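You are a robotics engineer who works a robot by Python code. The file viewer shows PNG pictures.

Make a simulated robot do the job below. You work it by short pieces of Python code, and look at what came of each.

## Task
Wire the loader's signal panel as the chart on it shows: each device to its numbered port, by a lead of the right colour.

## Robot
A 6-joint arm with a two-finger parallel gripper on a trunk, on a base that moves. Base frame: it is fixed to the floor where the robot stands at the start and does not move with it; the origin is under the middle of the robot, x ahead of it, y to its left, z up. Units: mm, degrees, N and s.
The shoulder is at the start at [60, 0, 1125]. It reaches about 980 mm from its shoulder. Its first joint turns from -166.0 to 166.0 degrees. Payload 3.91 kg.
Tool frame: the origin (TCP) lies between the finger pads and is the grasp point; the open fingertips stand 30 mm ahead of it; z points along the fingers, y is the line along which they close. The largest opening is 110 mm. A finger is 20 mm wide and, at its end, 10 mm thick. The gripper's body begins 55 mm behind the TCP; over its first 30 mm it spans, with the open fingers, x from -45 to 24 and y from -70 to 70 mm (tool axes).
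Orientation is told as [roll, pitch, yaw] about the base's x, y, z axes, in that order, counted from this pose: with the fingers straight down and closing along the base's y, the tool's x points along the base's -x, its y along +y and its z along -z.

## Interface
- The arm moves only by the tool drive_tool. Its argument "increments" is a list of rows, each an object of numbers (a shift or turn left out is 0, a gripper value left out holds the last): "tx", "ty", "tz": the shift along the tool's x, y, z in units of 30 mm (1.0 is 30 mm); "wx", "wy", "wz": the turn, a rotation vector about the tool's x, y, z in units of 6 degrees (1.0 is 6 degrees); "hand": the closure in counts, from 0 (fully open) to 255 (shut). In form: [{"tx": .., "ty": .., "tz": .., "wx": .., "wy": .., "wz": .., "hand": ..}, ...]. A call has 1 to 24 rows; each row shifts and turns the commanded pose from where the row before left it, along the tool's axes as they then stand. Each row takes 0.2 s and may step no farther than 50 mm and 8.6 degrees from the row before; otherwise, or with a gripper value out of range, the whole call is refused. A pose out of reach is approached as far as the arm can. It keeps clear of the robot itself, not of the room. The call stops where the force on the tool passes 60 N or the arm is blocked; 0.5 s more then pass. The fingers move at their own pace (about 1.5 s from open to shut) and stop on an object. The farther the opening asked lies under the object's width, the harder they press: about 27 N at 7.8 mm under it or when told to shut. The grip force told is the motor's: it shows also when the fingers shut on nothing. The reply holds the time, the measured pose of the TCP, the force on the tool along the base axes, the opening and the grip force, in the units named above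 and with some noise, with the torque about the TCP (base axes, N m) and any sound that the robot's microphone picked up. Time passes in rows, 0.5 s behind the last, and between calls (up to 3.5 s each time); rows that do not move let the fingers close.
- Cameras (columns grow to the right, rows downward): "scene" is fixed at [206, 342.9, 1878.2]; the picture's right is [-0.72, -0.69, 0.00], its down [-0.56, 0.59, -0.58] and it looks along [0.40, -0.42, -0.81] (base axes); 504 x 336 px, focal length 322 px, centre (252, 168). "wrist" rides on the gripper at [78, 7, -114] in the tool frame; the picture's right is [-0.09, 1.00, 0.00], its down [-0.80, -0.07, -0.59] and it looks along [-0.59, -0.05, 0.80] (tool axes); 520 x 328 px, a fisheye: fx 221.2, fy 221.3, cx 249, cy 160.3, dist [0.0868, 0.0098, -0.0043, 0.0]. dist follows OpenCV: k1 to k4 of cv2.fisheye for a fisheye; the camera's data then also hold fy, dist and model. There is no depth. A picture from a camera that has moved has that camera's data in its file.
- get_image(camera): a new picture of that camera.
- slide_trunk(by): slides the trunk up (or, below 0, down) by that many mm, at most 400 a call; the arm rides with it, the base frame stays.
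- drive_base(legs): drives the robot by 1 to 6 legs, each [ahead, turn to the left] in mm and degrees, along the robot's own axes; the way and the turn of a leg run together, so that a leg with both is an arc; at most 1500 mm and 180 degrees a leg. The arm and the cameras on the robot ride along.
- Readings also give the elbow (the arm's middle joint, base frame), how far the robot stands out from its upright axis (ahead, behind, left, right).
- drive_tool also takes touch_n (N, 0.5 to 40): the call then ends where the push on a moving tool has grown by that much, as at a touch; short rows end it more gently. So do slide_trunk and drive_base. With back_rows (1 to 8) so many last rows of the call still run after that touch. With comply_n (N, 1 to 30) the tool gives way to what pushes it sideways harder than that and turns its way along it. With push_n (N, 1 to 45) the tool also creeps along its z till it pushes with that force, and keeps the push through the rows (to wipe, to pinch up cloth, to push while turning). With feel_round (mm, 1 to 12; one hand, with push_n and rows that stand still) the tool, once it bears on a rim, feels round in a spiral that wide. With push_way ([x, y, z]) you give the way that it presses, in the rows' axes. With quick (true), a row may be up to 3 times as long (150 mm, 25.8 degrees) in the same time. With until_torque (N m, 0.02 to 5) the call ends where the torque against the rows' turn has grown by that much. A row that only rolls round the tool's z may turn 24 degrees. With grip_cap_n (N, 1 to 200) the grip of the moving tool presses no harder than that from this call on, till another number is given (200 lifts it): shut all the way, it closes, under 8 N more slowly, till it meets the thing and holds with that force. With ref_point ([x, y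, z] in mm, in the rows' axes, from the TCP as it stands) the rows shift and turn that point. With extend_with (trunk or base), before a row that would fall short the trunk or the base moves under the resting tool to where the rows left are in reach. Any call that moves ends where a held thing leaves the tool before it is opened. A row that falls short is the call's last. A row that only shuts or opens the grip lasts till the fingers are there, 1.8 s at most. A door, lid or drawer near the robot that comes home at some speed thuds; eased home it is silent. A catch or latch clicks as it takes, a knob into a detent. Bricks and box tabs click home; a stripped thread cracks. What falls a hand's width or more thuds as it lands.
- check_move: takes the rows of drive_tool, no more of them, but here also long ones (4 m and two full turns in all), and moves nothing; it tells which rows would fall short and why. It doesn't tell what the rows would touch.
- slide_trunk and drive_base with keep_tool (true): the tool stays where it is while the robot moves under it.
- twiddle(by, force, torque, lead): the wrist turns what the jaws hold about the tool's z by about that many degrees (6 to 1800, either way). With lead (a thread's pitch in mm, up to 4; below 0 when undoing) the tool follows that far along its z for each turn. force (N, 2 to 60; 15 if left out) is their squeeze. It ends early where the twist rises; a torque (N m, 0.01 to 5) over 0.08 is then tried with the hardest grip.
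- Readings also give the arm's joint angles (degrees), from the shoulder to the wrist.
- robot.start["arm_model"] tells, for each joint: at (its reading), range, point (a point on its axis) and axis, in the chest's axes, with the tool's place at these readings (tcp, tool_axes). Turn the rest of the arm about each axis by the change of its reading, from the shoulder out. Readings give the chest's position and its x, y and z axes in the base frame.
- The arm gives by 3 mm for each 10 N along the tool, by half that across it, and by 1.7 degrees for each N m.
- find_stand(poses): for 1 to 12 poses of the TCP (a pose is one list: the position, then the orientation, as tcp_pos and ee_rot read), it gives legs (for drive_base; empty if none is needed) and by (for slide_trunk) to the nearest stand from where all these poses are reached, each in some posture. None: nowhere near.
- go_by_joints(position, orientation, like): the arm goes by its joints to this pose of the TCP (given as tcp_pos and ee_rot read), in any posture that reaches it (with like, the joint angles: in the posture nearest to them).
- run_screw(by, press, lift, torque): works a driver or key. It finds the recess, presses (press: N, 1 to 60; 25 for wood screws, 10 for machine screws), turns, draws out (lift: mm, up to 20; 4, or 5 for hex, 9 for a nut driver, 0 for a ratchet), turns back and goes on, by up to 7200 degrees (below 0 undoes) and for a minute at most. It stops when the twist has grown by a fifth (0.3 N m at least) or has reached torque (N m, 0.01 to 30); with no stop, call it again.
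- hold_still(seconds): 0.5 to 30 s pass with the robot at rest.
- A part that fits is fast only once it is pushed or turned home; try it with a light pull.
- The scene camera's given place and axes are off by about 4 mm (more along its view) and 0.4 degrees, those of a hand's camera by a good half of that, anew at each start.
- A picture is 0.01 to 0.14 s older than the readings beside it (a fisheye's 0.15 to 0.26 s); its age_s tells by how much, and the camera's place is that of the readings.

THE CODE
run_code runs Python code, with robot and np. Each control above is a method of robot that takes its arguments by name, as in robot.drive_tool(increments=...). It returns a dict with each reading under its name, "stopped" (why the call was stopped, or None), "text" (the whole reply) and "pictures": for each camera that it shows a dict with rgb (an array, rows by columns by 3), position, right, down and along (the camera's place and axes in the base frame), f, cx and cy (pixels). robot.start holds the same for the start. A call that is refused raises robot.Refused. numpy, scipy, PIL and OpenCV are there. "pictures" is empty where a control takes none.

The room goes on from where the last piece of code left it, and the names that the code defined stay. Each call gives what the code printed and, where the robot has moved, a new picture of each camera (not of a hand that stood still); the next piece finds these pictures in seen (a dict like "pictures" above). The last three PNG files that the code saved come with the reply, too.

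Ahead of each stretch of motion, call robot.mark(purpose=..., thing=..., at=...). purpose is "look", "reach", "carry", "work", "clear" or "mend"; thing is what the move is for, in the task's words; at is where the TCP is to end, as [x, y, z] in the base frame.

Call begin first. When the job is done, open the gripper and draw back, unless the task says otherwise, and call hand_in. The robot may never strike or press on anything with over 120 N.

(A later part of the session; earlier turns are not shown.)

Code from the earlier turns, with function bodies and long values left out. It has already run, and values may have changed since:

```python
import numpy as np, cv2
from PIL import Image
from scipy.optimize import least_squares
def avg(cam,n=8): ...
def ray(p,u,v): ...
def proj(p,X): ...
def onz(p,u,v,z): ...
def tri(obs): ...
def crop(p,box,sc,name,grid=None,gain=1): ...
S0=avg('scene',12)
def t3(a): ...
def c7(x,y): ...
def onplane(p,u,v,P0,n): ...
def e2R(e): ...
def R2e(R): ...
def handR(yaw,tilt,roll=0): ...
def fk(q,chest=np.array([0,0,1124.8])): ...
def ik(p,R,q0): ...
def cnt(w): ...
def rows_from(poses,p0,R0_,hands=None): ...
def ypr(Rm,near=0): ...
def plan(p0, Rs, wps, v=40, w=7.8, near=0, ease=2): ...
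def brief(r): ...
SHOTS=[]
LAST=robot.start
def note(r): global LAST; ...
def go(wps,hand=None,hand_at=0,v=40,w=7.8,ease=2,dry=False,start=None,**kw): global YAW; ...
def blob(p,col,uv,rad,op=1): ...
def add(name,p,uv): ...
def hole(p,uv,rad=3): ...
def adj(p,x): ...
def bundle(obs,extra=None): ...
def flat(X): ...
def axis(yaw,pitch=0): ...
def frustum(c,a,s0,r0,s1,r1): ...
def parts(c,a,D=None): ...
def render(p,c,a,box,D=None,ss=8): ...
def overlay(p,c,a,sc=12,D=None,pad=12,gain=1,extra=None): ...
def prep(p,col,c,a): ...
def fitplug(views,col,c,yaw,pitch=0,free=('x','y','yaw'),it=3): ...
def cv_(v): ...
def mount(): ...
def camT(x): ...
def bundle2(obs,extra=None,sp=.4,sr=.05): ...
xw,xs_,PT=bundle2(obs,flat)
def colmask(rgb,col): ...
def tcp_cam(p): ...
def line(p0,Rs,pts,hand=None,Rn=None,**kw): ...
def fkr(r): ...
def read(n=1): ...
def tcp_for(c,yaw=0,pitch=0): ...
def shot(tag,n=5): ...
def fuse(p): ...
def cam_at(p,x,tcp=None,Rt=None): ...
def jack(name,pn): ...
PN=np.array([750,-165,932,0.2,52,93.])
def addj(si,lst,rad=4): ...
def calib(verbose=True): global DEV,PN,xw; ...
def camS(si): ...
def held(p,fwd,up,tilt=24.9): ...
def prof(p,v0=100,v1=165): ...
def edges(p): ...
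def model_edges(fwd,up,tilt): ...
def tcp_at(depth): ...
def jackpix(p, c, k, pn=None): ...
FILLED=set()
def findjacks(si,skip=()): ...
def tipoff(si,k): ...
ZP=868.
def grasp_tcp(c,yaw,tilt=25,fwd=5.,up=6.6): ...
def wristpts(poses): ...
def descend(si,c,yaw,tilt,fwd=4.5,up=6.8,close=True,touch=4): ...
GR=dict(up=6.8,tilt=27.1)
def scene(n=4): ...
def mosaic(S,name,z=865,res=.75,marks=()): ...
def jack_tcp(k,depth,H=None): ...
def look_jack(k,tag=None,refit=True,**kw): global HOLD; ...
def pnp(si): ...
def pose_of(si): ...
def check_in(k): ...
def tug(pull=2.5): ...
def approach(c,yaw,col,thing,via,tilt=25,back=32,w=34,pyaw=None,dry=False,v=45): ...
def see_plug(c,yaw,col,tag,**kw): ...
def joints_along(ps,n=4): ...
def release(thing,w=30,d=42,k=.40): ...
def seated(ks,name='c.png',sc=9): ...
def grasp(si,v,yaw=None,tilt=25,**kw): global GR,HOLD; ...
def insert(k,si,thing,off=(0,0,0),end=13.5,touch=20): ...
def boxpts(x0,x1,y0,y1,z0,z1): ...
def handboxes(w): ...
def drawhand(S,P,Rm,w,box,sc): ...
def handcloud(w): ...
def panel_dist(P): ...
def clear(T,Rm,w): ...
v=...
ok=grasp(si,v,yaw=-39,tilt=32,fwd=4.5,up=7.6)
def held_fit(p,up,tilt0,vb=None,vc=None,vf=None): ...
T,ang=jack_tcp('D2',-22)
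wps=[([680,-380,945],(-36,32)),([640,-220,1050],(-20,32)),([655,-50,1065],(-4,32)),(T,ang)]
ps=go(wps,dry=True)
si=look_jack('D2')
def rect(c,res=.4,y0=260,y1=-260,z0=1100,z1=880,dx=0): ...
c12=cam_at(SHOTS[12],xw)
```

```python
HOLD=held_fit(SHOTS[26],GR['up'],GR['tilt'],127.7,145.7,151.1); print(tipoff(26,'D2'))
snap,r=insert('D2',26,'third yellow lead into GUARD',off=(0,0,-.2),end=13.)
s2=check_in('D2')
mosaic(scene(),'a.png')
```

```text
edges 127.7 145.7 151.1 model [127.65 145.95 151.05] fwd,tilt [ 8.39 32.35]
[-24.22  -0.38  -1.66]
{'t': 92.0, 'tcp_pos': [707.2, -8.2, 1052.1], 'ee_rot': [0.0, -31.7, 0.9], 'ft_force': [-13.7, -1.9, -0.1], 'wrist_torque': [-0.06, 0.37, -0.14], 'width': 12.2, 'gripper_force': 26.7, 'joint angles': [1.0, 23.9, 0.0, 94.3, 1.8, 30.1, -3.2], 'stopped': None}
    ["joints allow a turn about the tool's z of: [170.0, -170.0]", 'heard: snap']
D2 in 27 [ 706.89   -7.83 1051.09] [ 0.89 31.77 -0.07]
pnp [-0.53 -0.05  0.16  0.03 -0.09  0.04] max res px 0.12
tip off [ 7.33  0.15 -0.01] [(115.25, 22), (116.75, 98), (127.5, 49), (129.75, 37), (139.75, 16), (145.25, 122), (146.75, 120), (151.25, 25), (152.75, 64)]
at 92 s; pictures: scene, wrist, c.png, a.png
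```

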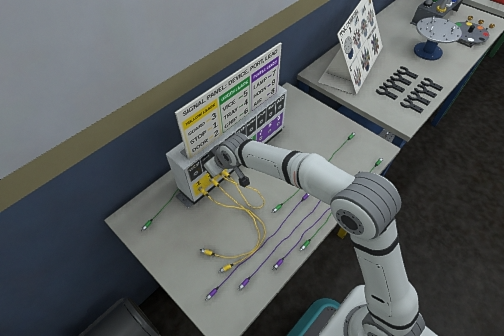

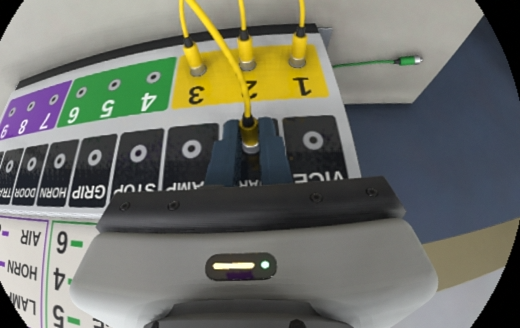

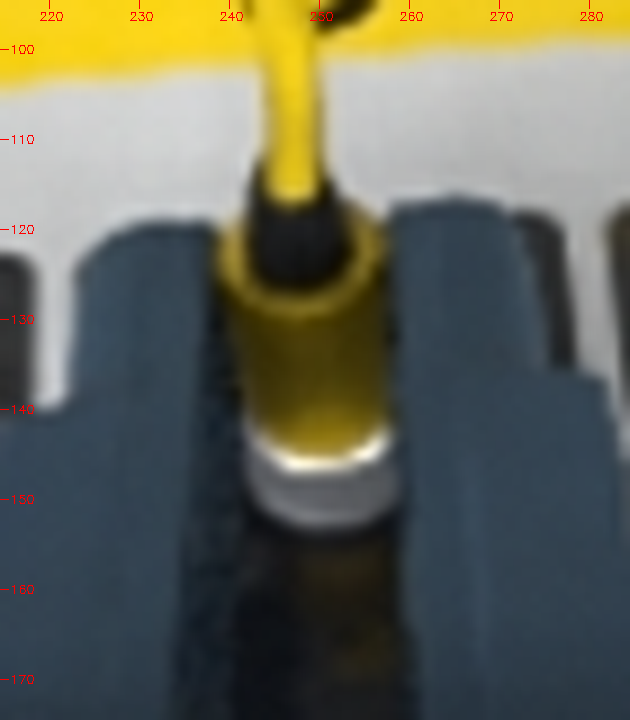

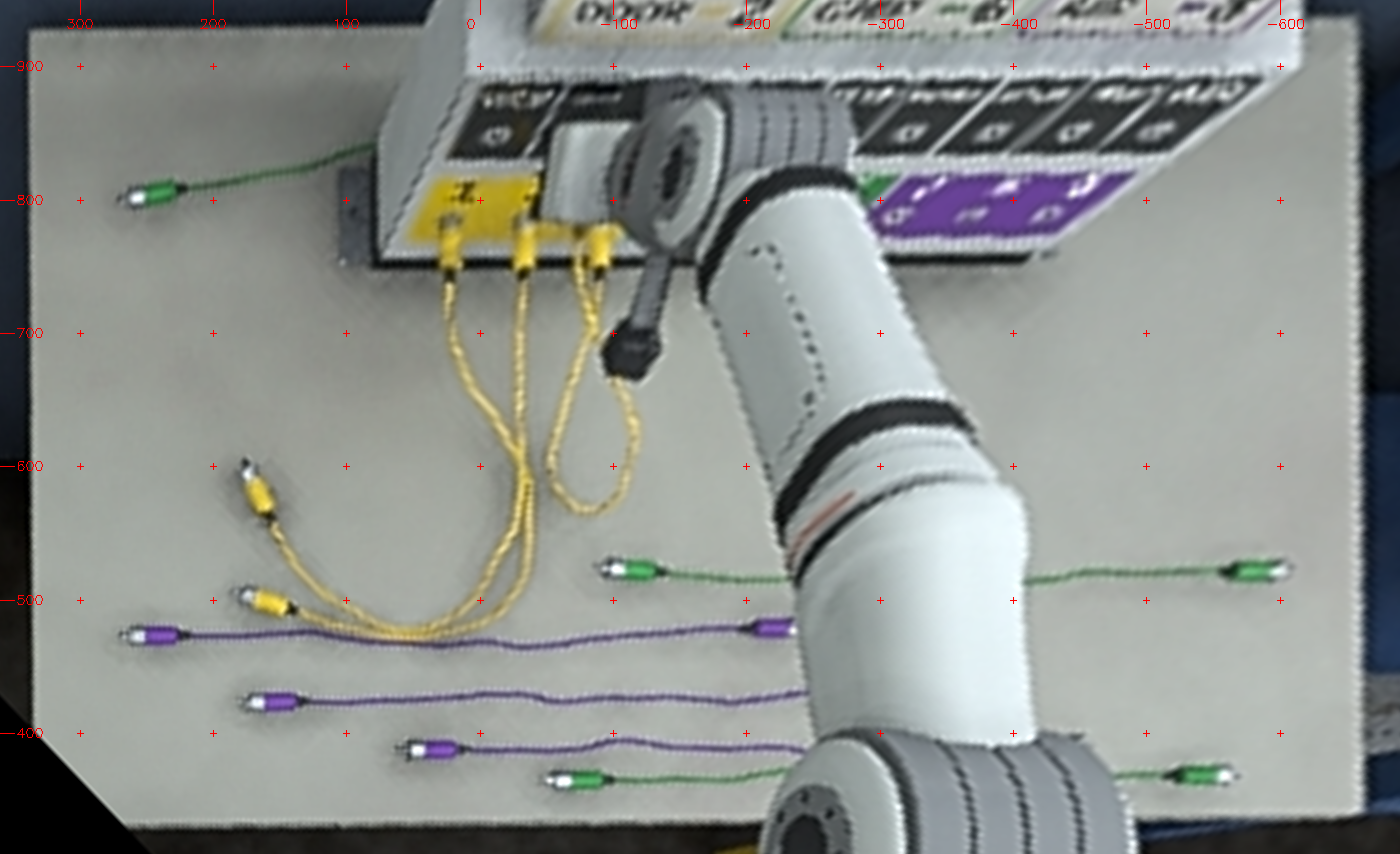

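```python
FILLED.add('D2')
c0=cam_at(SHOTS[0],xw); print('wood corner',tri([(c12,455.5,55.5),(c0,*t3((1482,578)))]))
a=crop(SHOTS[12],(400,0,520,130),6,None,20,1.4); b=crop(SHOTS[0],(400,20,520,220),4,None,20,1.4); c=crop(S0,(60,270,180,336),5,None,20,1.8)
H=800; Image.fromarray(np.hstack([np.pad(i,((0,H-i.shape[0]),(0,0),(0,0))) for i in (a,b,c)])).save('a.png')
def arm_clear(ps,w=30,n=3):
    q=np.array(LAST['joint angles']); dz=1124.8-LAST['chest position'][2]; out=[]
    for i,(p,Rm) in enumerate(ps):
        q,er=ik(p+[0,0,dz],Rm,q); pts=fk(q,np.array([0,0,1124.8-dz]))[2]
        fa=np.array([pts[3]+(pts[5]-pts[3])*s for s in np.linspace(0,1,30)])
        if i%n==0 or i==len(ps)-1: print(i,p.round(),q.round(),round(er,1),'hand',clear(p,Rm,w)[0],'forearm',round(panel_dist(fa).min()-42,1))
v=fitplug([camS(26),camS(21)],'g',[798,241,ZP],102); print(v)
Tg=grasp_tcp(cv_(v)[0],102,22); Rg=handR(102,22)
arm_clear([(Tg+[0,0,40],Rg),(Tg+[0,-4,30],Rg),(Tg,Rg)],n=1)
```

```text
wood corner (array([919.81, 887.33, 897.67]), [2.5, 2.5])
{'x': 799.62, 'y': 239.14, 'z': 868.0, 'yaw': 105.21, 'pitch': 0.0, 'L': 24.0, 'r': 7.0, 'rms': 0.15}
0 [801. 233. 933.] [-12.  77.   0.  11.  22.  91. -89.] 4.9 hand 5.9 forearm 25.9
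1 [801. 229. 923.] [-11.  77.   0.  11.  22.  91. -90.] 3.4 hand 1.9 forearm 19.6
2 [801. 233. 893.] [-12.  80.   0.  11.  22.  89. -91.] 1.7 hand 5.9 forearm 19.9
at 92 s; pictures: a.png
```

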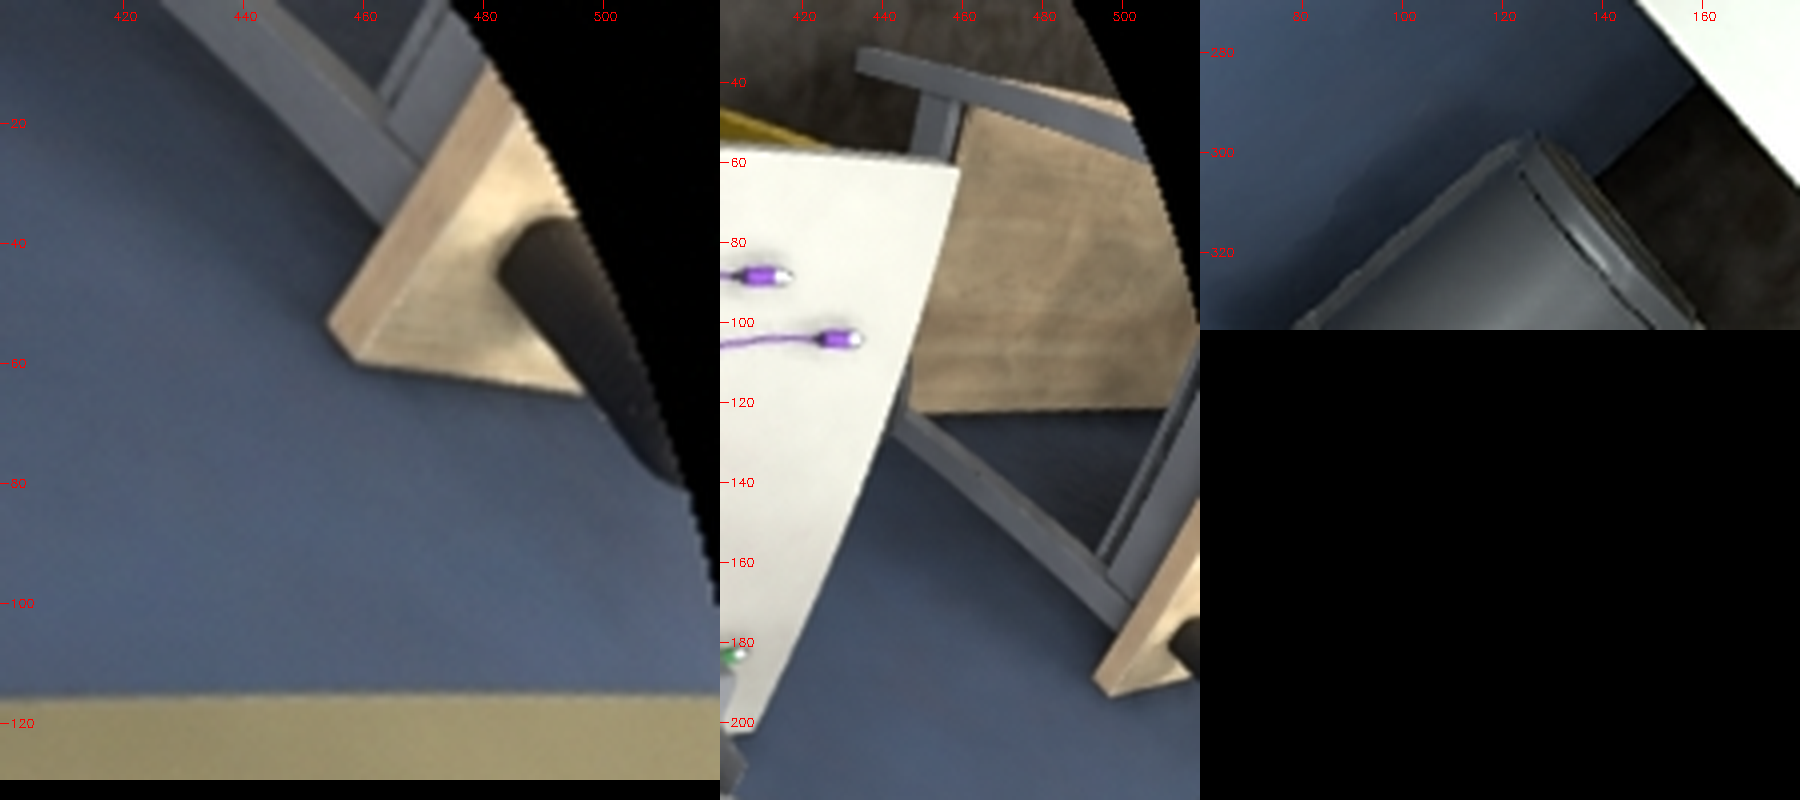

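```python
c6=camS(6); print('left edge',onplane(c6,*t3((868,365)),PN[:3],axis(PN[3])), onplane(camS(26),341,165,PN[:3],axis(PN[3])))
release('yellow lead in GUARD')
seated(['D2','P3'])
Tg=grasp_tcp([799.6,241,ZP],88,21); pre=Tg+[0,5,34]
wps=[([660,90,1090],(25,27)),([735,255,1010],(72,22)),(pre,(88,21))]
ps=go(wps,dry=True,v=42,w=8.2); arm_clear(ps,34,1); arm_clear([(Tg,handR(88,21))],34)
```

```text
left edge [743.27  81.45 886.98] [ 743.33   76.82 1038.27]
{'t': 93.9, 'tcp_pos': [685.6, -8.8, 1085.2], 'ee_rot': [0.0, -32.5, 0.9], 'ft_force': [0.3, 0.2, -0.7], 'wrist_torque': [0.0, 0.03, -0.01], 'width': 30.3, 'gripper_force': 0.1, 'joint angles': [1.1, 18.8, 0.0, 96.5, 1.9, 32.4, -3.3], 'stopped': None}
    ["joints allow a turn about the tool's z of: [170.0, -170.0]"]
seated 28 [ 685.68   -8.51 1085.07] [ 0.9  32.42 -0.04]
pnp [ 0.67  1.31 -0.4  -0.02 -0.    0.01] max res px 0.08
14 rows every row is in reach
0 [ 681.    2. 1086.] [ 0. 18.  0. 97.  4. 33. -6.] 0.0 hand 37.5 forearm 159.1
1 [ 673.   23. 1088.] [ -1.  18.   0.  97.   7.  35. -12.] 0.0 hand 43.8 forearm 162.3
2 [ 664.   55. 1090.] [ -3.  18.   0.  96.  10.  38. -19.] 0.0 hand 50.0 forearm 162.6
3 [ 660.   85. 1090.] [ -5.  18.   0.  95.  13.  41. -26.] 0.0 hand 51.5 forearm 157.5
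4 [ 662.  116. 1088.] [ -7.  20.   0.  92.  15.  44. -32.] 0.0 hand 54.2 forearm 146.7
5 [ 669.  150. 1081.] [-10.  23.   0.  89.  16.  47. -38.] 0.0 hand 69.5 forearm 133.3
6 [ 680.  184. 1069.] [-12.  27.   0.  84.  18.  50. -44.] 0.0 hand 68.3 forearm 121.0
7 [ 694.  215. 1055.] [-14.  32.   0.  78.  19.  53. -49.] 0.0 hand 74.6 forearm 111.8
8 [ 711.  240. 1037.] [-15.  38.   0.  71.  20.  57. -55.] 0.0 hand 88.8 forearm 105.4
9 [ 730.  254. 1016.] [-16.  44.   0.  63.  20.  61. -62.] 0.0 hand 69.9 forearm 97.2
10 [752. 254. 989.] [-15.  50.   0.  55.  21.  66. -70.] 0.0 hand 35.6 forearm 83.0
11 [776. 250. 958.] [-14.  58.   0.  45.  21.  71. -75.] 0.0 hand 26.5 forearm 70.7
12 [792. 244. 937.] [-13.  64.   0.  36.  21.  75. -78.] 0.0 hand 20.4 forearm 51.6
13 [799. 240. 927.] [-13.  67.   0.  31.  21.  77. -79.] 0.0 hand 16.5 forearm 41.2
0 [799. 235. 893.] [-12.  68.   0.  35.  21.  73. -81.] 0.0 hand 11.5 forearm 28.0
at 94 s; pictures: scene, wrist, c.png
```

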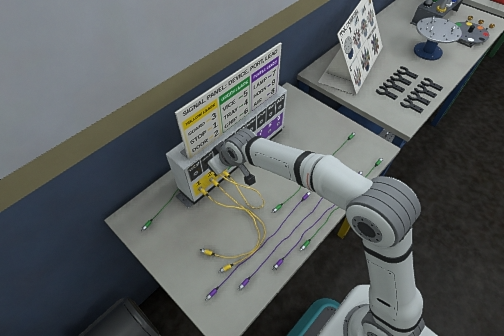

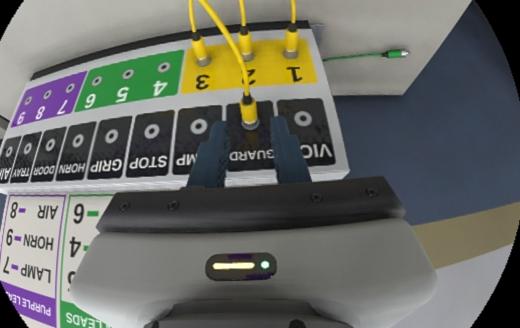

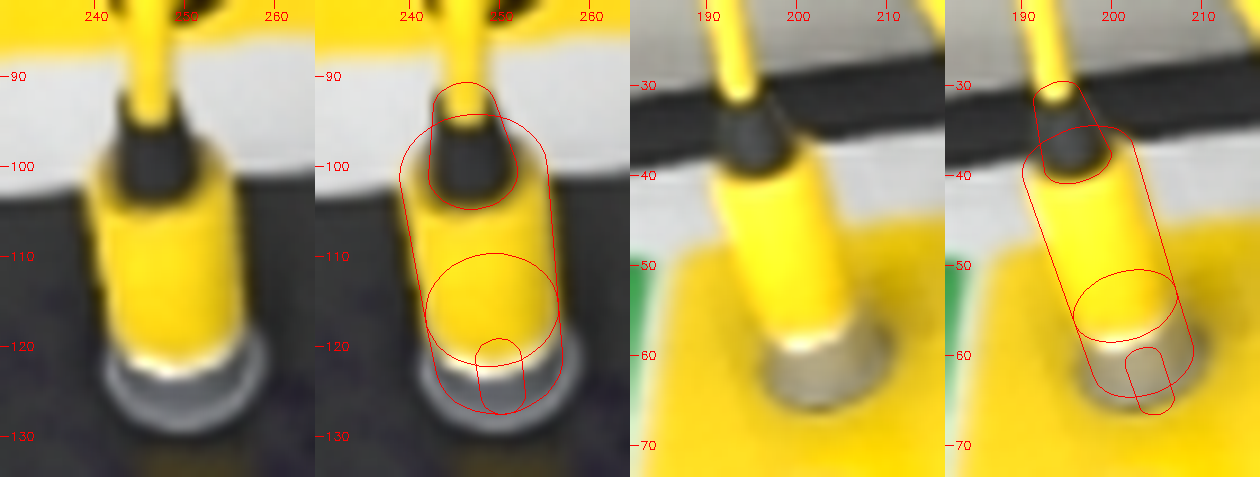

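```python
robot.mark(purpose='reach',thing='green lead behind the panel',at=[float(x) for x in Tg])
r=go(wps,hand=cnt(34),v=42,w=8.2)
si,v=see_plug([799.6,241,ZP],103,'g','g3L')
print(clear(grasp_tcp(cv_(v)[0],88,21,4),handR(88,21),34))
crop(scene(3),(100,130,230,250),8,'c.png',10,1.2)
```

```text
{'t': 97.2, 'tcp_pos': [798.7, 242.6, 927.6], 'ee_rot': [0.1, -21.0, 88.0], 'ft_force': [-0.7, 1.0, -0.3], 'wrist_torque': [0.0, 0.02, -0.01], 'width': 34.6, 'gripper_force': 0.1, 'joint angles': [-12.9, 67.2, 0.0, 31.3, 20.8, 76.9, -79.0], 'stopped': None}
    ["joints allow a turn about the tool's z of: [250.0, -90.0]"]
g3L 29 [798.87 242.44 927.47] [87.93 20.97  0.12]
{'x': 802.7, 'y': 240.38, 'z': 868.0, 'yaw': 101.08, 'pitch': 0.0, 'L': 24.0, 'r': 7.0, 'rms': 0.13}
(np.float64(11.8), array([ 100.,   -8., -140.]))
at 97 s; pictures: scene, wrist, a.png, b.png, c.png
```

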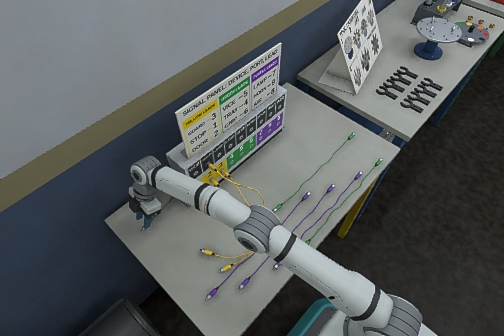

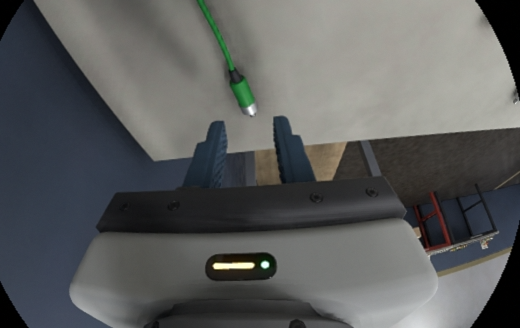

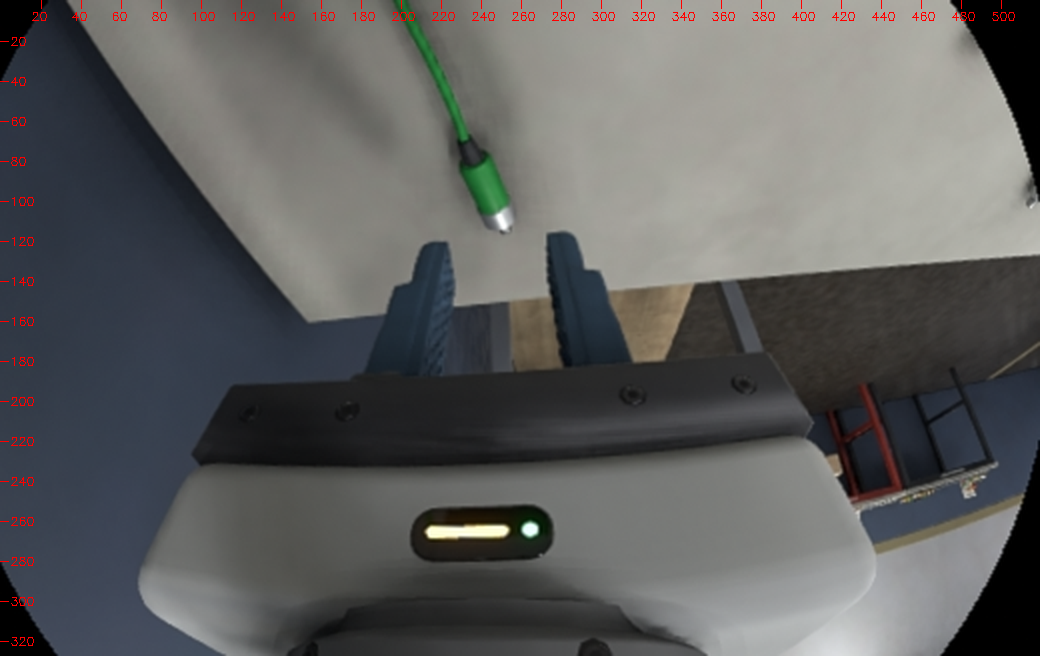

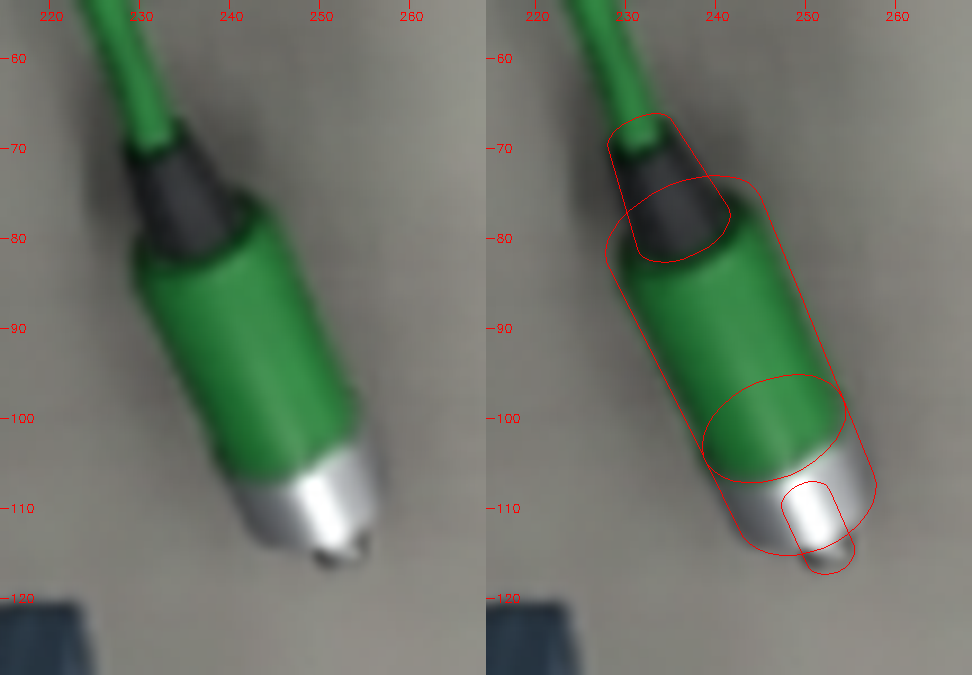

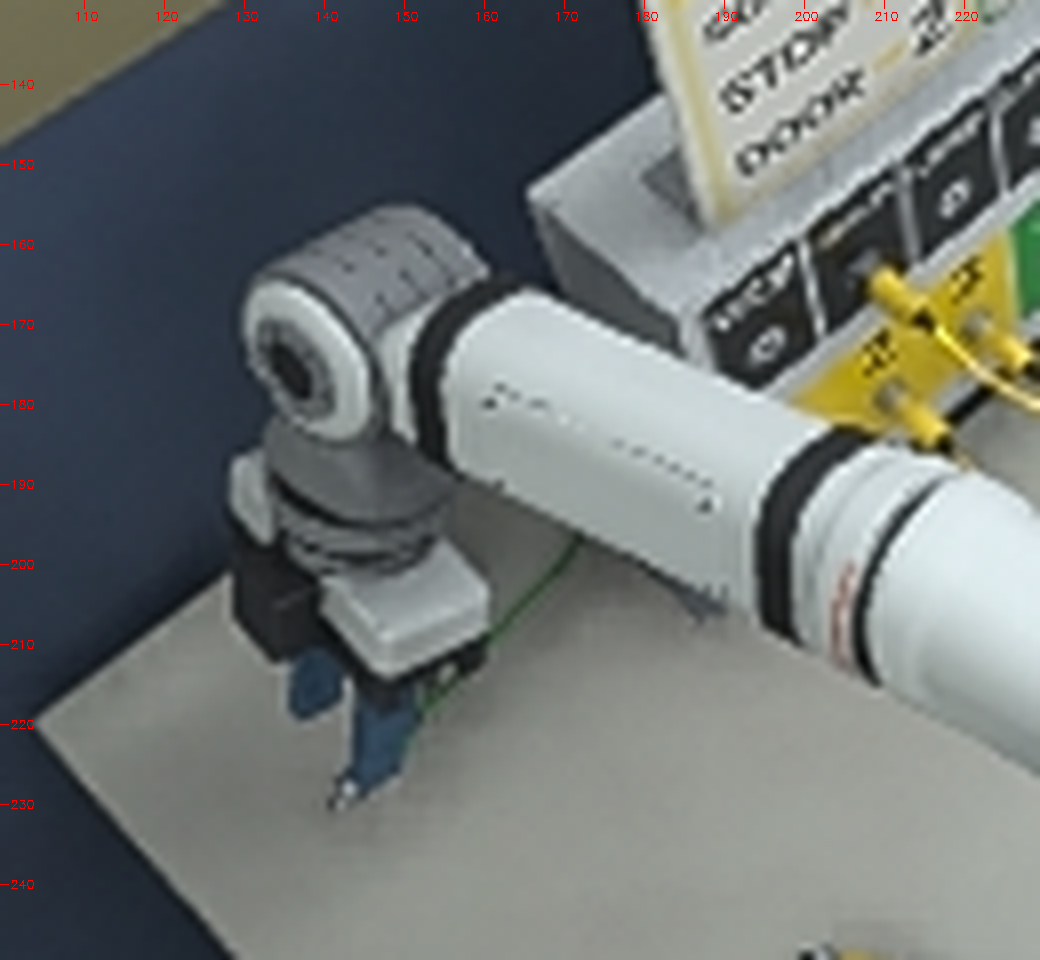

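```python
ok=grasp(si,v,yaw=89,tilt=22.5,fwd=4.,up=7.6); print(ok)
wps=[([795,275,935],(88,22.5)),([750,370,1030],(70,22.5)),([660,440,1090],(55,22.5)),([560,430,1130],(40,22.5))]
ps=go(wps,dry=True,v=32); arm_clear(ps,14,2)
```

```text
{'t': 99.4, 'tcp_pos': [804.1, 234.2, 893.4], 'ee_rot': [-0.1, -22.5, 89.2], 'ft_force': [-0.2, -0.6, 0.0], 'wrist_torque': [0.05, 0.01, 0.02], 'width': 34.6, 'gripper_force': 0.1, 'joint angles': [-11.8, 69.1, 0.0, 32.7, 22.8, 74.1, -82.8], 'stopped': None}
    ["joints allow a turn about the tool's z of: [250.0, -90.0]"]
target [802.6  234.55 892.12] at [804.11 233.77 894.5 ] lowest corner 862.84
{'t': 100.3, 'tcp_pos': [804.3, 234.3, 894.0], 'ee_rot': [-0.1, -22.5, 89.2], 'ft_force': [-0.7, -0.4, 0.9], 'wrist_torque': [-0.01, -0.03, 0.03], 'width': 12.9, 'gripper_force': 26.9, 'joint angles': [-11.8, 69.2, 0.0, 32.7, 22.8, 74.1, -82.8], 'stopped': None}
    ['mean force: [-0.06, -0.09, 0.0]', "joints allow a turn about the tool's z of: [250.0, -90.0]"]
closed 30 [803.66 233.94 893.72] [89.14 22.51 -0.08]
[(110.0, 15), (122.5, 28), (145.25, 37), (151.5, 52)]
True
16 rows every row is in reach
0 [803. 241. 901.] [-12.  70.   0.  31.  23.  75. -82.] 0.0 hand 15.1 forearm 28.5
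2 [794. 278. 938.] [-15.  69.   0.  27.  22.  78. -76.] 0.0 hand 51.8 forearm 70.4
4 [778. 321. 981.] [-19.  64.   0.  30.  20.  76. -66.] 0.0 hand 95.7 forearm 128.2
6 [ 755.  362. 1023.] [-23.  58.   0.  36.  18.  72. -52.] 0.0 hand 147.8 forearm 182.9
8 [ 722.  404. 1055.] [-28.  52.   0.  42.  14.  68. -39.] 0.0 hand 215.0 forearm 238.6
10 [ 675.  437. 1082.] [-33.  45.   0.  50.  10.  64. -27.] 0.0 hand 279.2 forearm 294.2
12 [ 619.  439. 1109.] [-37.  35.   0.  64.   5.  59. -14.] 0.0 hand 318.4 forearm 337.0
14 [ 570.  432. 1127.] [-40.  28.   0.  74.   1.  56.  -1.] 0.0 hand 340.3 forearm 371.5
15 [ 560.  430. 1130.] [-41.  26.   0.  75.  -0.  56.   1.] 0.0 hand 344.9 forearm 378.0
at 100 s; pictures: scene, wrist, c.png
```

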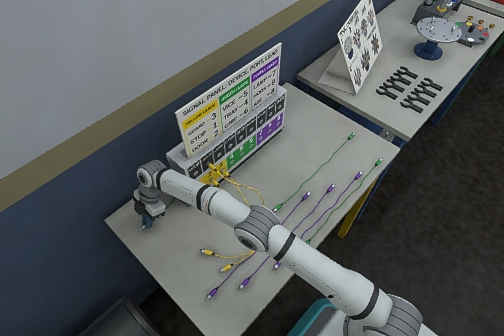

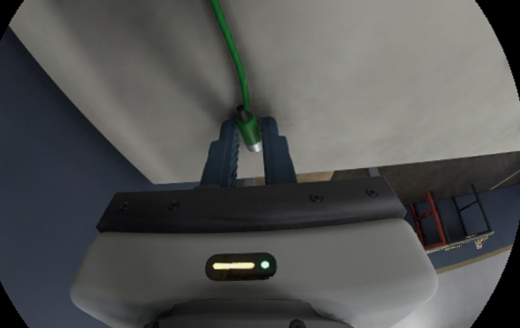

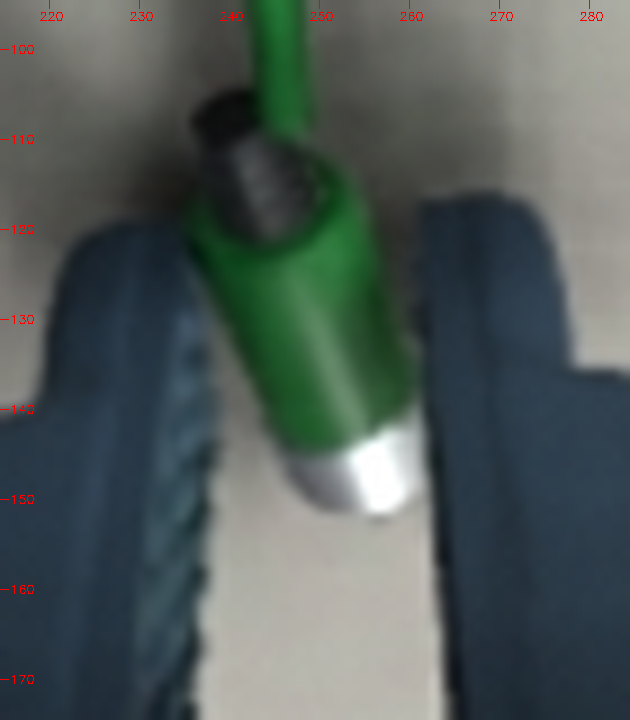

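```python
GR['up']=5.0
robot.mark(purpose='carry',thing='green lead out from behind the panel, to port 4',at=[float(x) for x in jack_tcp('P4',7)[0]])
r=go(wps,v=30)
w=shot('g3 out',1); print(edges(w)); crop(w,(215,95,285,175),9,'c.png',10,1.3)
crop(scene(1),(0,100,330,336),4,'a.png',20,1.2)
```

```text
{'t': 104.2, 'tcp_pos': [556.7, 430.4, 1127.9], 'ee_rot': [-0.1, -22.3, 40.2], 'ft_force': [0.6, 0.0, -0.1], 'wrist_torque': [-0.02, 0.0, -0.01], 'width': 12.8, 'gripper_force': 27.1, 'joint angles': [-41.0, 26.0, 0.0, 76.0, -0.6, 55.8, 1.0], 'stopped': None}
    ["joints allow a turn about the tool's z of: [170.0, -170.0]"]
g3 out 31 [ 557.79  430.04 1128.78] [40.2  22.26 -0.15]
[(106.5, 50), (120.5, 33), (122.5, 17), (144.0, 110), (145.75, 84), (151.5, 61)]
at 104 s; pictures: scene, wrist, c.png, a.png
```

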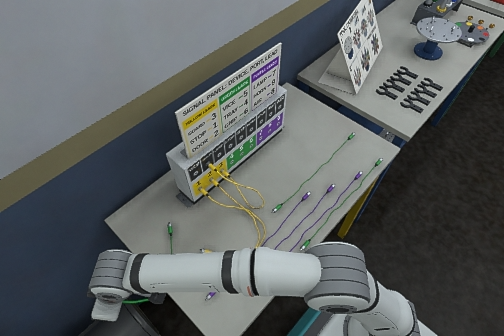

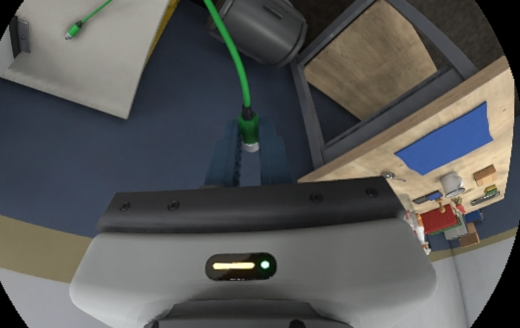

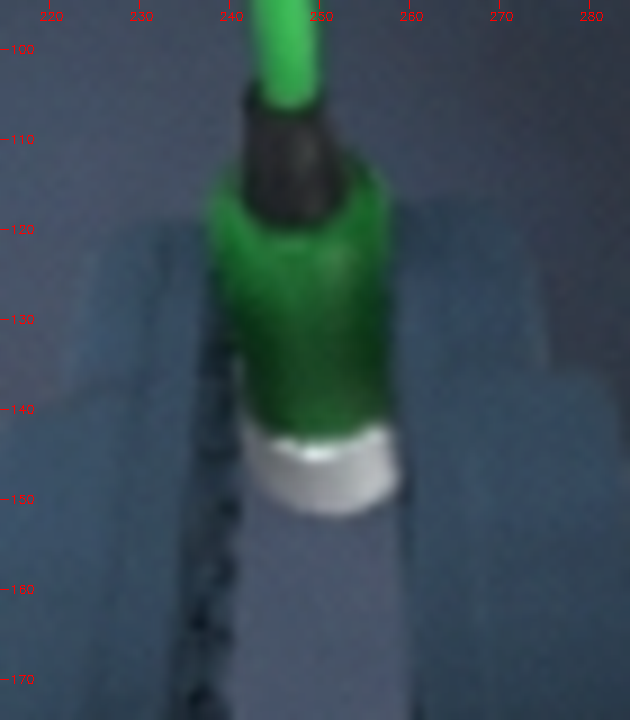

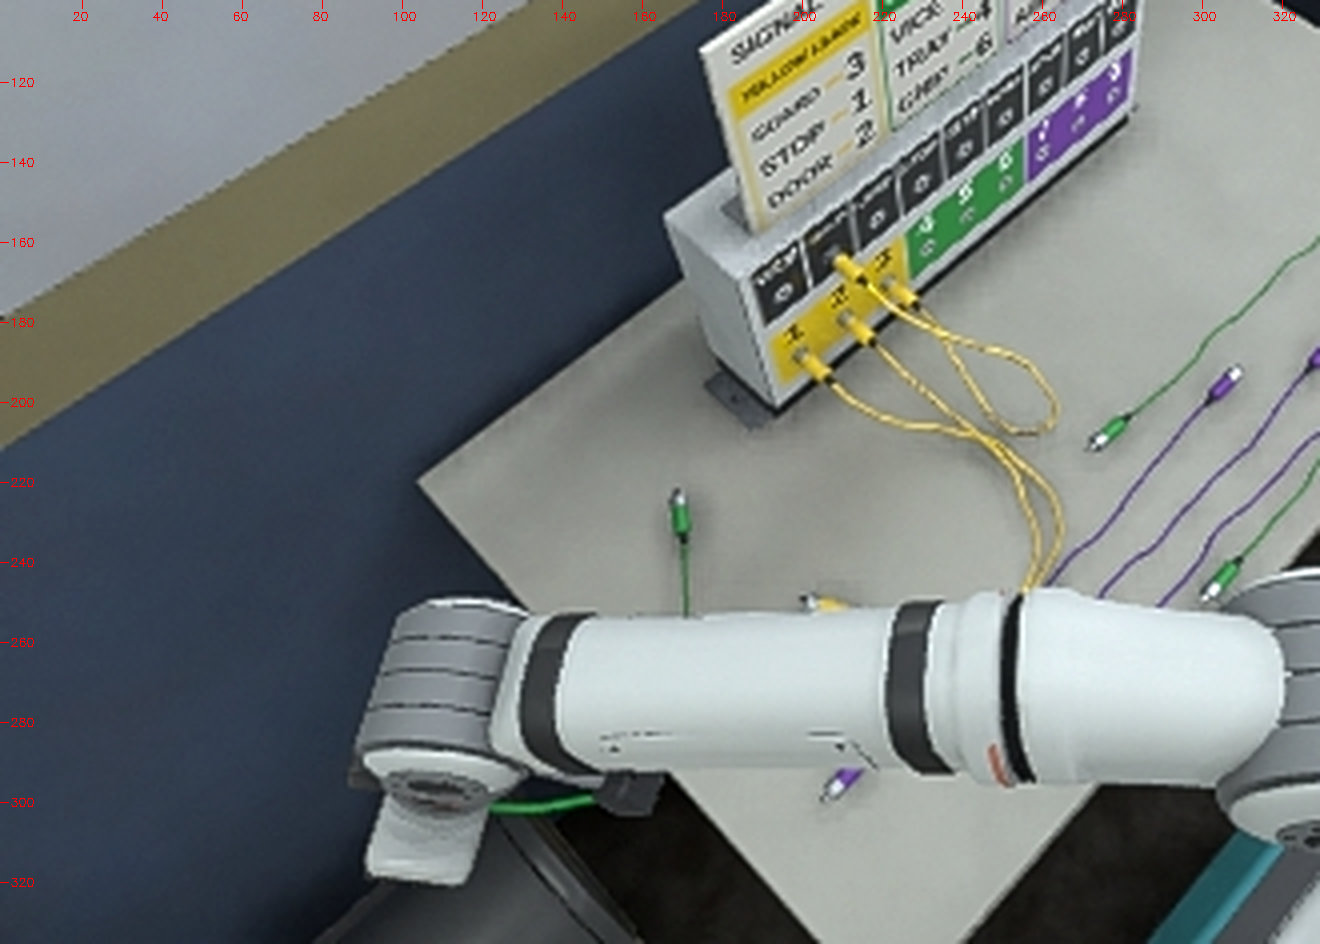

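```python
HOLD=held_fit(SHOTS[31],GR['up'],GR['tilt'],120.5,144.0,151.5)
T,ang=jack_tcp('P4',-22)
wps=[([550,260,1180],(28,22.5)),([570,40,1170],(14,22.5)),([620,-115,1080],(3,22.5)),([670,-118,985],ang),(T,ang)]
ps=go(wps,dry=True,v=38); arm_clear(ps,14,4); print(clear(jack_tcp('P4',7)[0],handR(*ang),14))
r=go(wps,v=38)
si=look_jack('P4')
mosaic(scene(),'c.png')
```

```text
edges 120.5 144.0 151.5 model [120.46 144.24 151.45] fwd,tilt [ 4.44 22.79]
22 rows every row is in reach
0 [ 556.  419. 1134.] [-40.  25.   0.  77.  -1.  56.   1.] 0.0 hand 339.6 forearm 373.7
4 [ 550.  292. 1177.] [-31.  12.   0.  88.  -0.  57.   1.] 0.0 hand 267.5 forearm 312.8
8 [ 556.  146. 1177.] [-16.   5.   0.  98.   2.  55.  -6.] 0.0 hand 185.4 forearm 261.4
12 [ 577.    2. 1162.] [  2.   5.   0. 100.   6.  53. -16.] 0.0 hand 154.2 forearm 237.6
16 [ 616. -113. 1087.] [ 14.  15.   0.  99.   9.  45. -23.] 0.0 hand 107.9 forearm 196.1
20 [ 680. -115.  970.] [ 12.  30.   0.  96.   9.  32. -20.] 0.0 hand 44.4 forearm 121.6
21 [ 687. -112.  960.] [ 12.  31.   0.  95.   9.  32. -19.] 0.0 hand 37.3 forearm 111.0
(np.float64(8.3), array([-10.,  14.,  30.]))
{'t': 109.0, 'tcp_pos': [685.1, -113.5, 957.9], 'ee_rot': [0.2, -22.5, 0.6], 'ft_force': [-0.3, 0.4, -0.2], 'wrist_torque': [0.01, 0.02, 0.0], 'width': 12.8, 'gripper_force': 27.0, 'joint angles': [11.9, 31.1, 0.0, 95.6, 9.5, 31.6, -19.6], 'stopped': None}
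    ["joints allow a turn about the tool's z of: [190.0, -150.0]"]
P4 pre 32 [ 685.6  -113.5   958.47] [ 0.59 22.59  0.18]
pnp [-0.09 -0.73 -0.12 -0.02  0.02  0.01] max res px 0.05
pnp [-0.09 -0.73 -0.12 -0.02  0.02  0.01] max res px 0.05
jacks ['P5', 'P6', 'P7', 'P8', 'P9', 'D8', 'D9']
[(106.75, 35), (120.75, 28), (144.25, 86), (145.75, 48), (151.5, 45), (159.25, 61), (164.25, 39)]
edges 120.75 144.25 151.5 model [120.71 144.35 151.51] fwd,tilt [ 4.63 23.01]
tip off [-23.69  -2.03  -2.28]
at 109 s; pictures: scene, wrist, a.png, b.png, c.png
```

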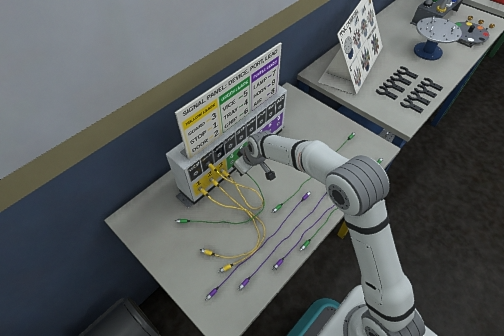

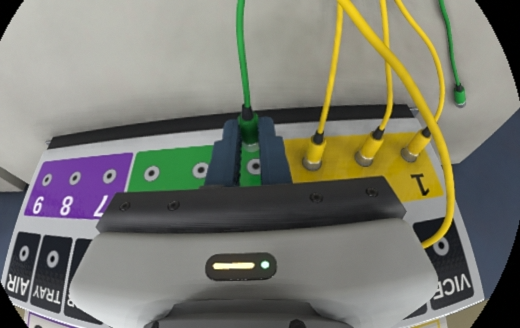

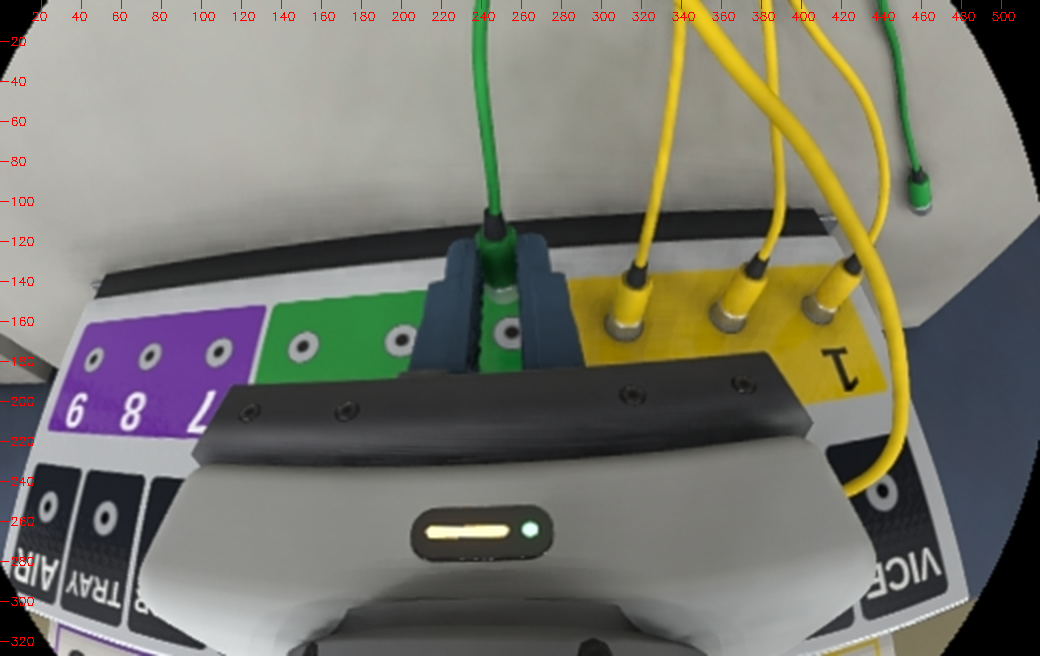

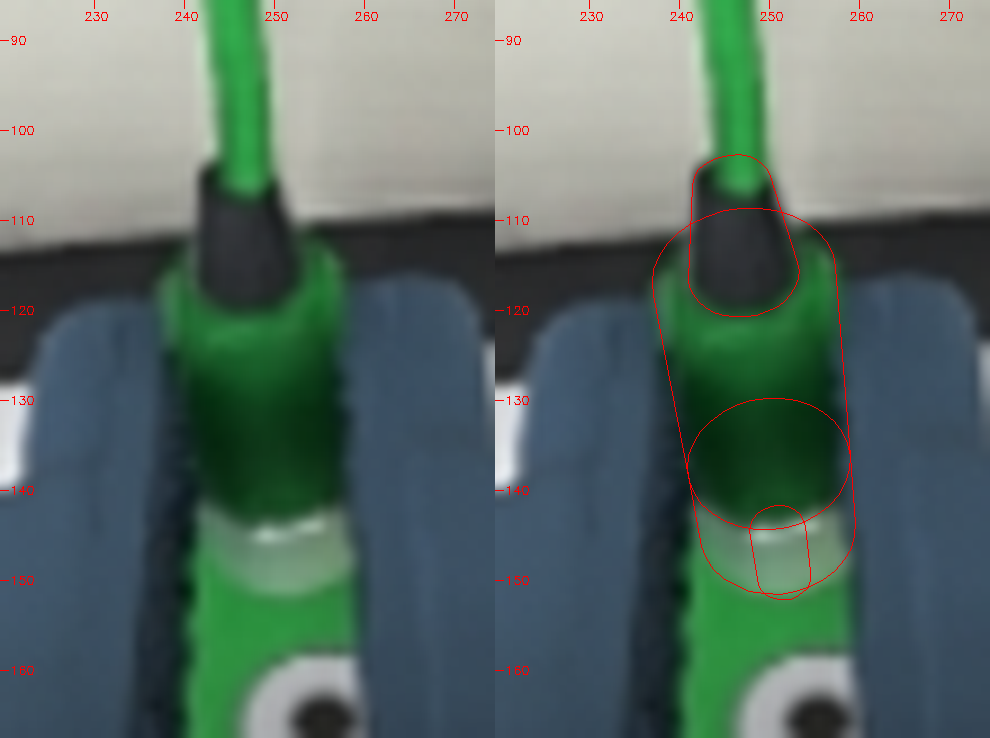

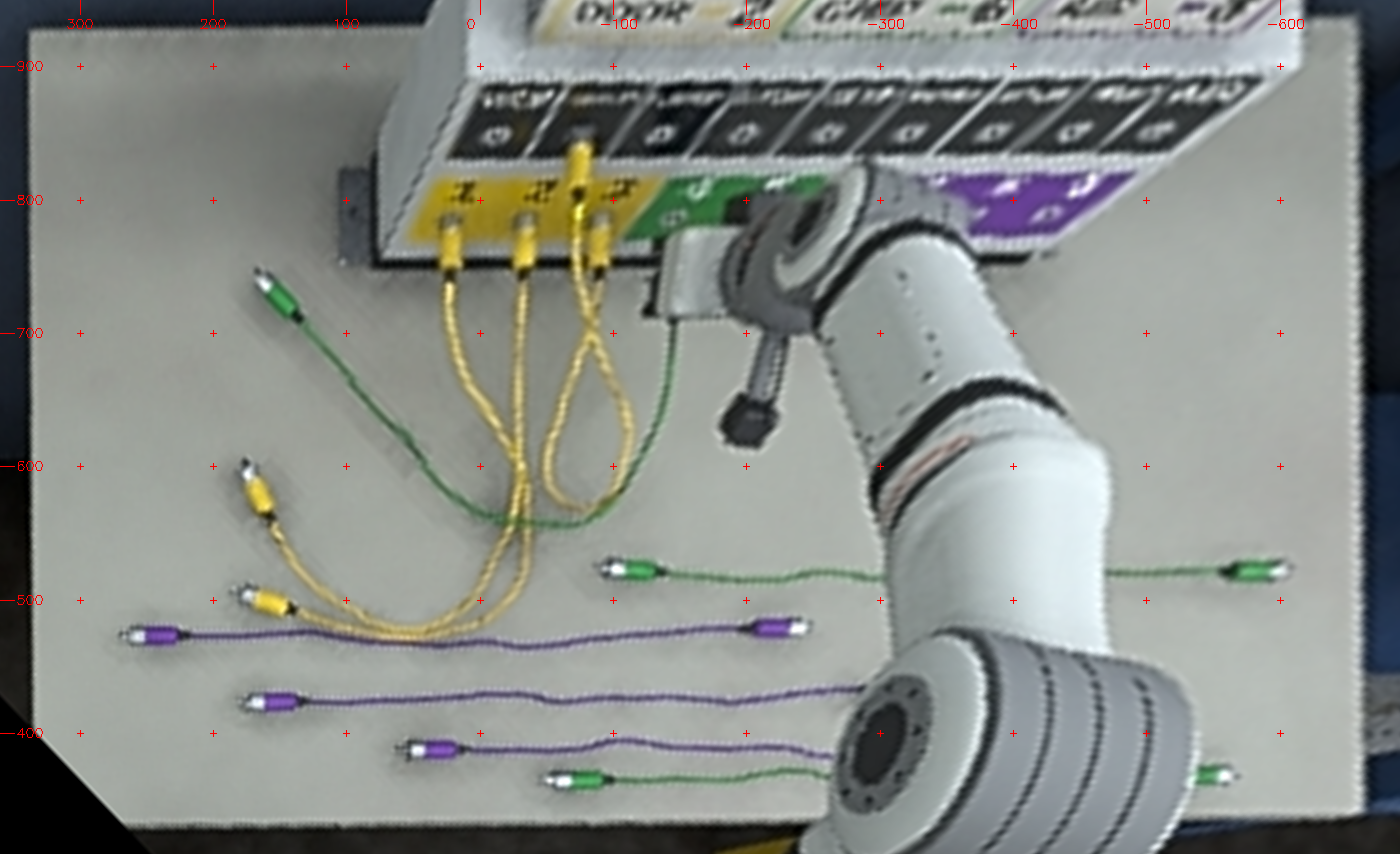

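```python
snap,r=insert('P4',si,'green lead into port 4',end=13.)
s2=check_in('P4')
```

```text
{'t': 112.4, 'tcp_pos': [717.5, -111.6, 961.7], 'ee_rot': [0.3, -22.4, 0.5], 'ft_force': [-12.2, -4.4, -2.1], 'wrist_torque': [-0.13, 0.4, -0.2], 'width': 12.8, 'gripper_force': 26.5, 'joint angles': [11.0, 35.2, 0.0, 88.1, 7.9, 35.1, -17.1], 'stopped': None}
    ["joints allow a turn about the tool's z of: [190.0, -150.0]", 'heard: snap']
P4 in 33 [ 717.23 -112.72  960.22] [ 0.47 22.41  0.28]
pnp [ 0.12  0.71  0.16 -0.07 -0.05 -0.01] max res px 0.13
tip off [ 8.1   0.15 -0.33] [(104.5, 45), (116.25, 15), (118.0, 38), (120.75, 12), (143.25, 107), (144.75, 66), (153.75, 36)]
at 112 s; pictures: scene, wrist, c.png
```

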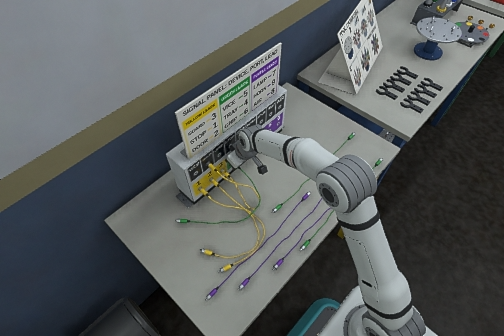

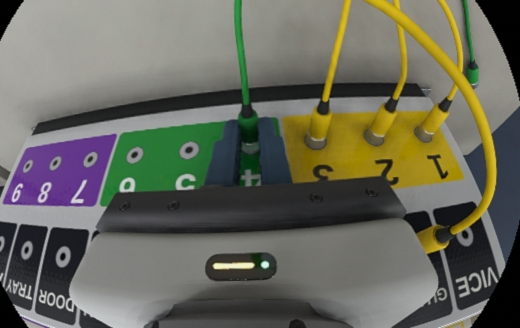

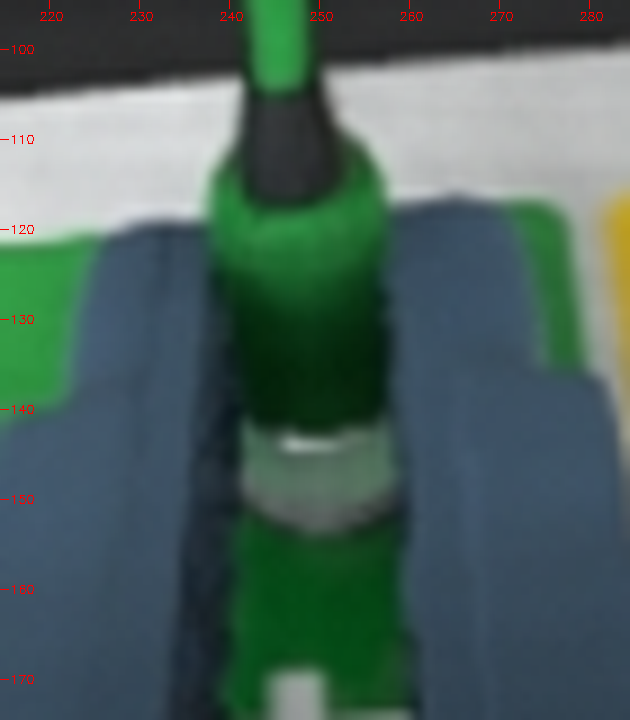

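```python
def more(k,d=3.):
    p0,Rs,_=read(); n=axis(PN[3]); F=np.array(LAST['ft_force']); side=(F-n*(F@n))*.17
    r=line(p0,Rs,[p0+(n*d+side)*s for s in (.34,.67,1,1)]); return check_in(k)
s2=more('P4')
```

```text
{'t': 113.3, 'tcp_pos': [719.1, -112.4, 961.8], 'ee_rot': [0.3, -22.2, 0.5], 'ft_force': [-16.6, 1.4, 1.6], 'wrist_torque': [0.08, 0.42, 0.09], 'width': 12.8, 'gripper_force': 26.8, 'joint angles': [11.0, 35.5, 0.0, 87.4, 8.0, 35.6, -17.2], 'stopped': None}
    ["joints allow a turn about the tool's z of: [190.0, -150.0]"]
P4 in 34 [ 718.96 -112.65  960.54] [ 0.47 22.24  0.34]
pnp [ 0.03  0.57  0.2  -0.09 -0.03 -0.  ] max res px 0.11
tip off [ 9.65  0.11 -0.09] [(104.5, 42), (116.25, 15), (117.75, 33), (121.75, 12), (124.5, 14), (142.25, 72), (143.75, 25), (151.75, 24)]
at 113 s; pictures: scene, wrist, c.png
```

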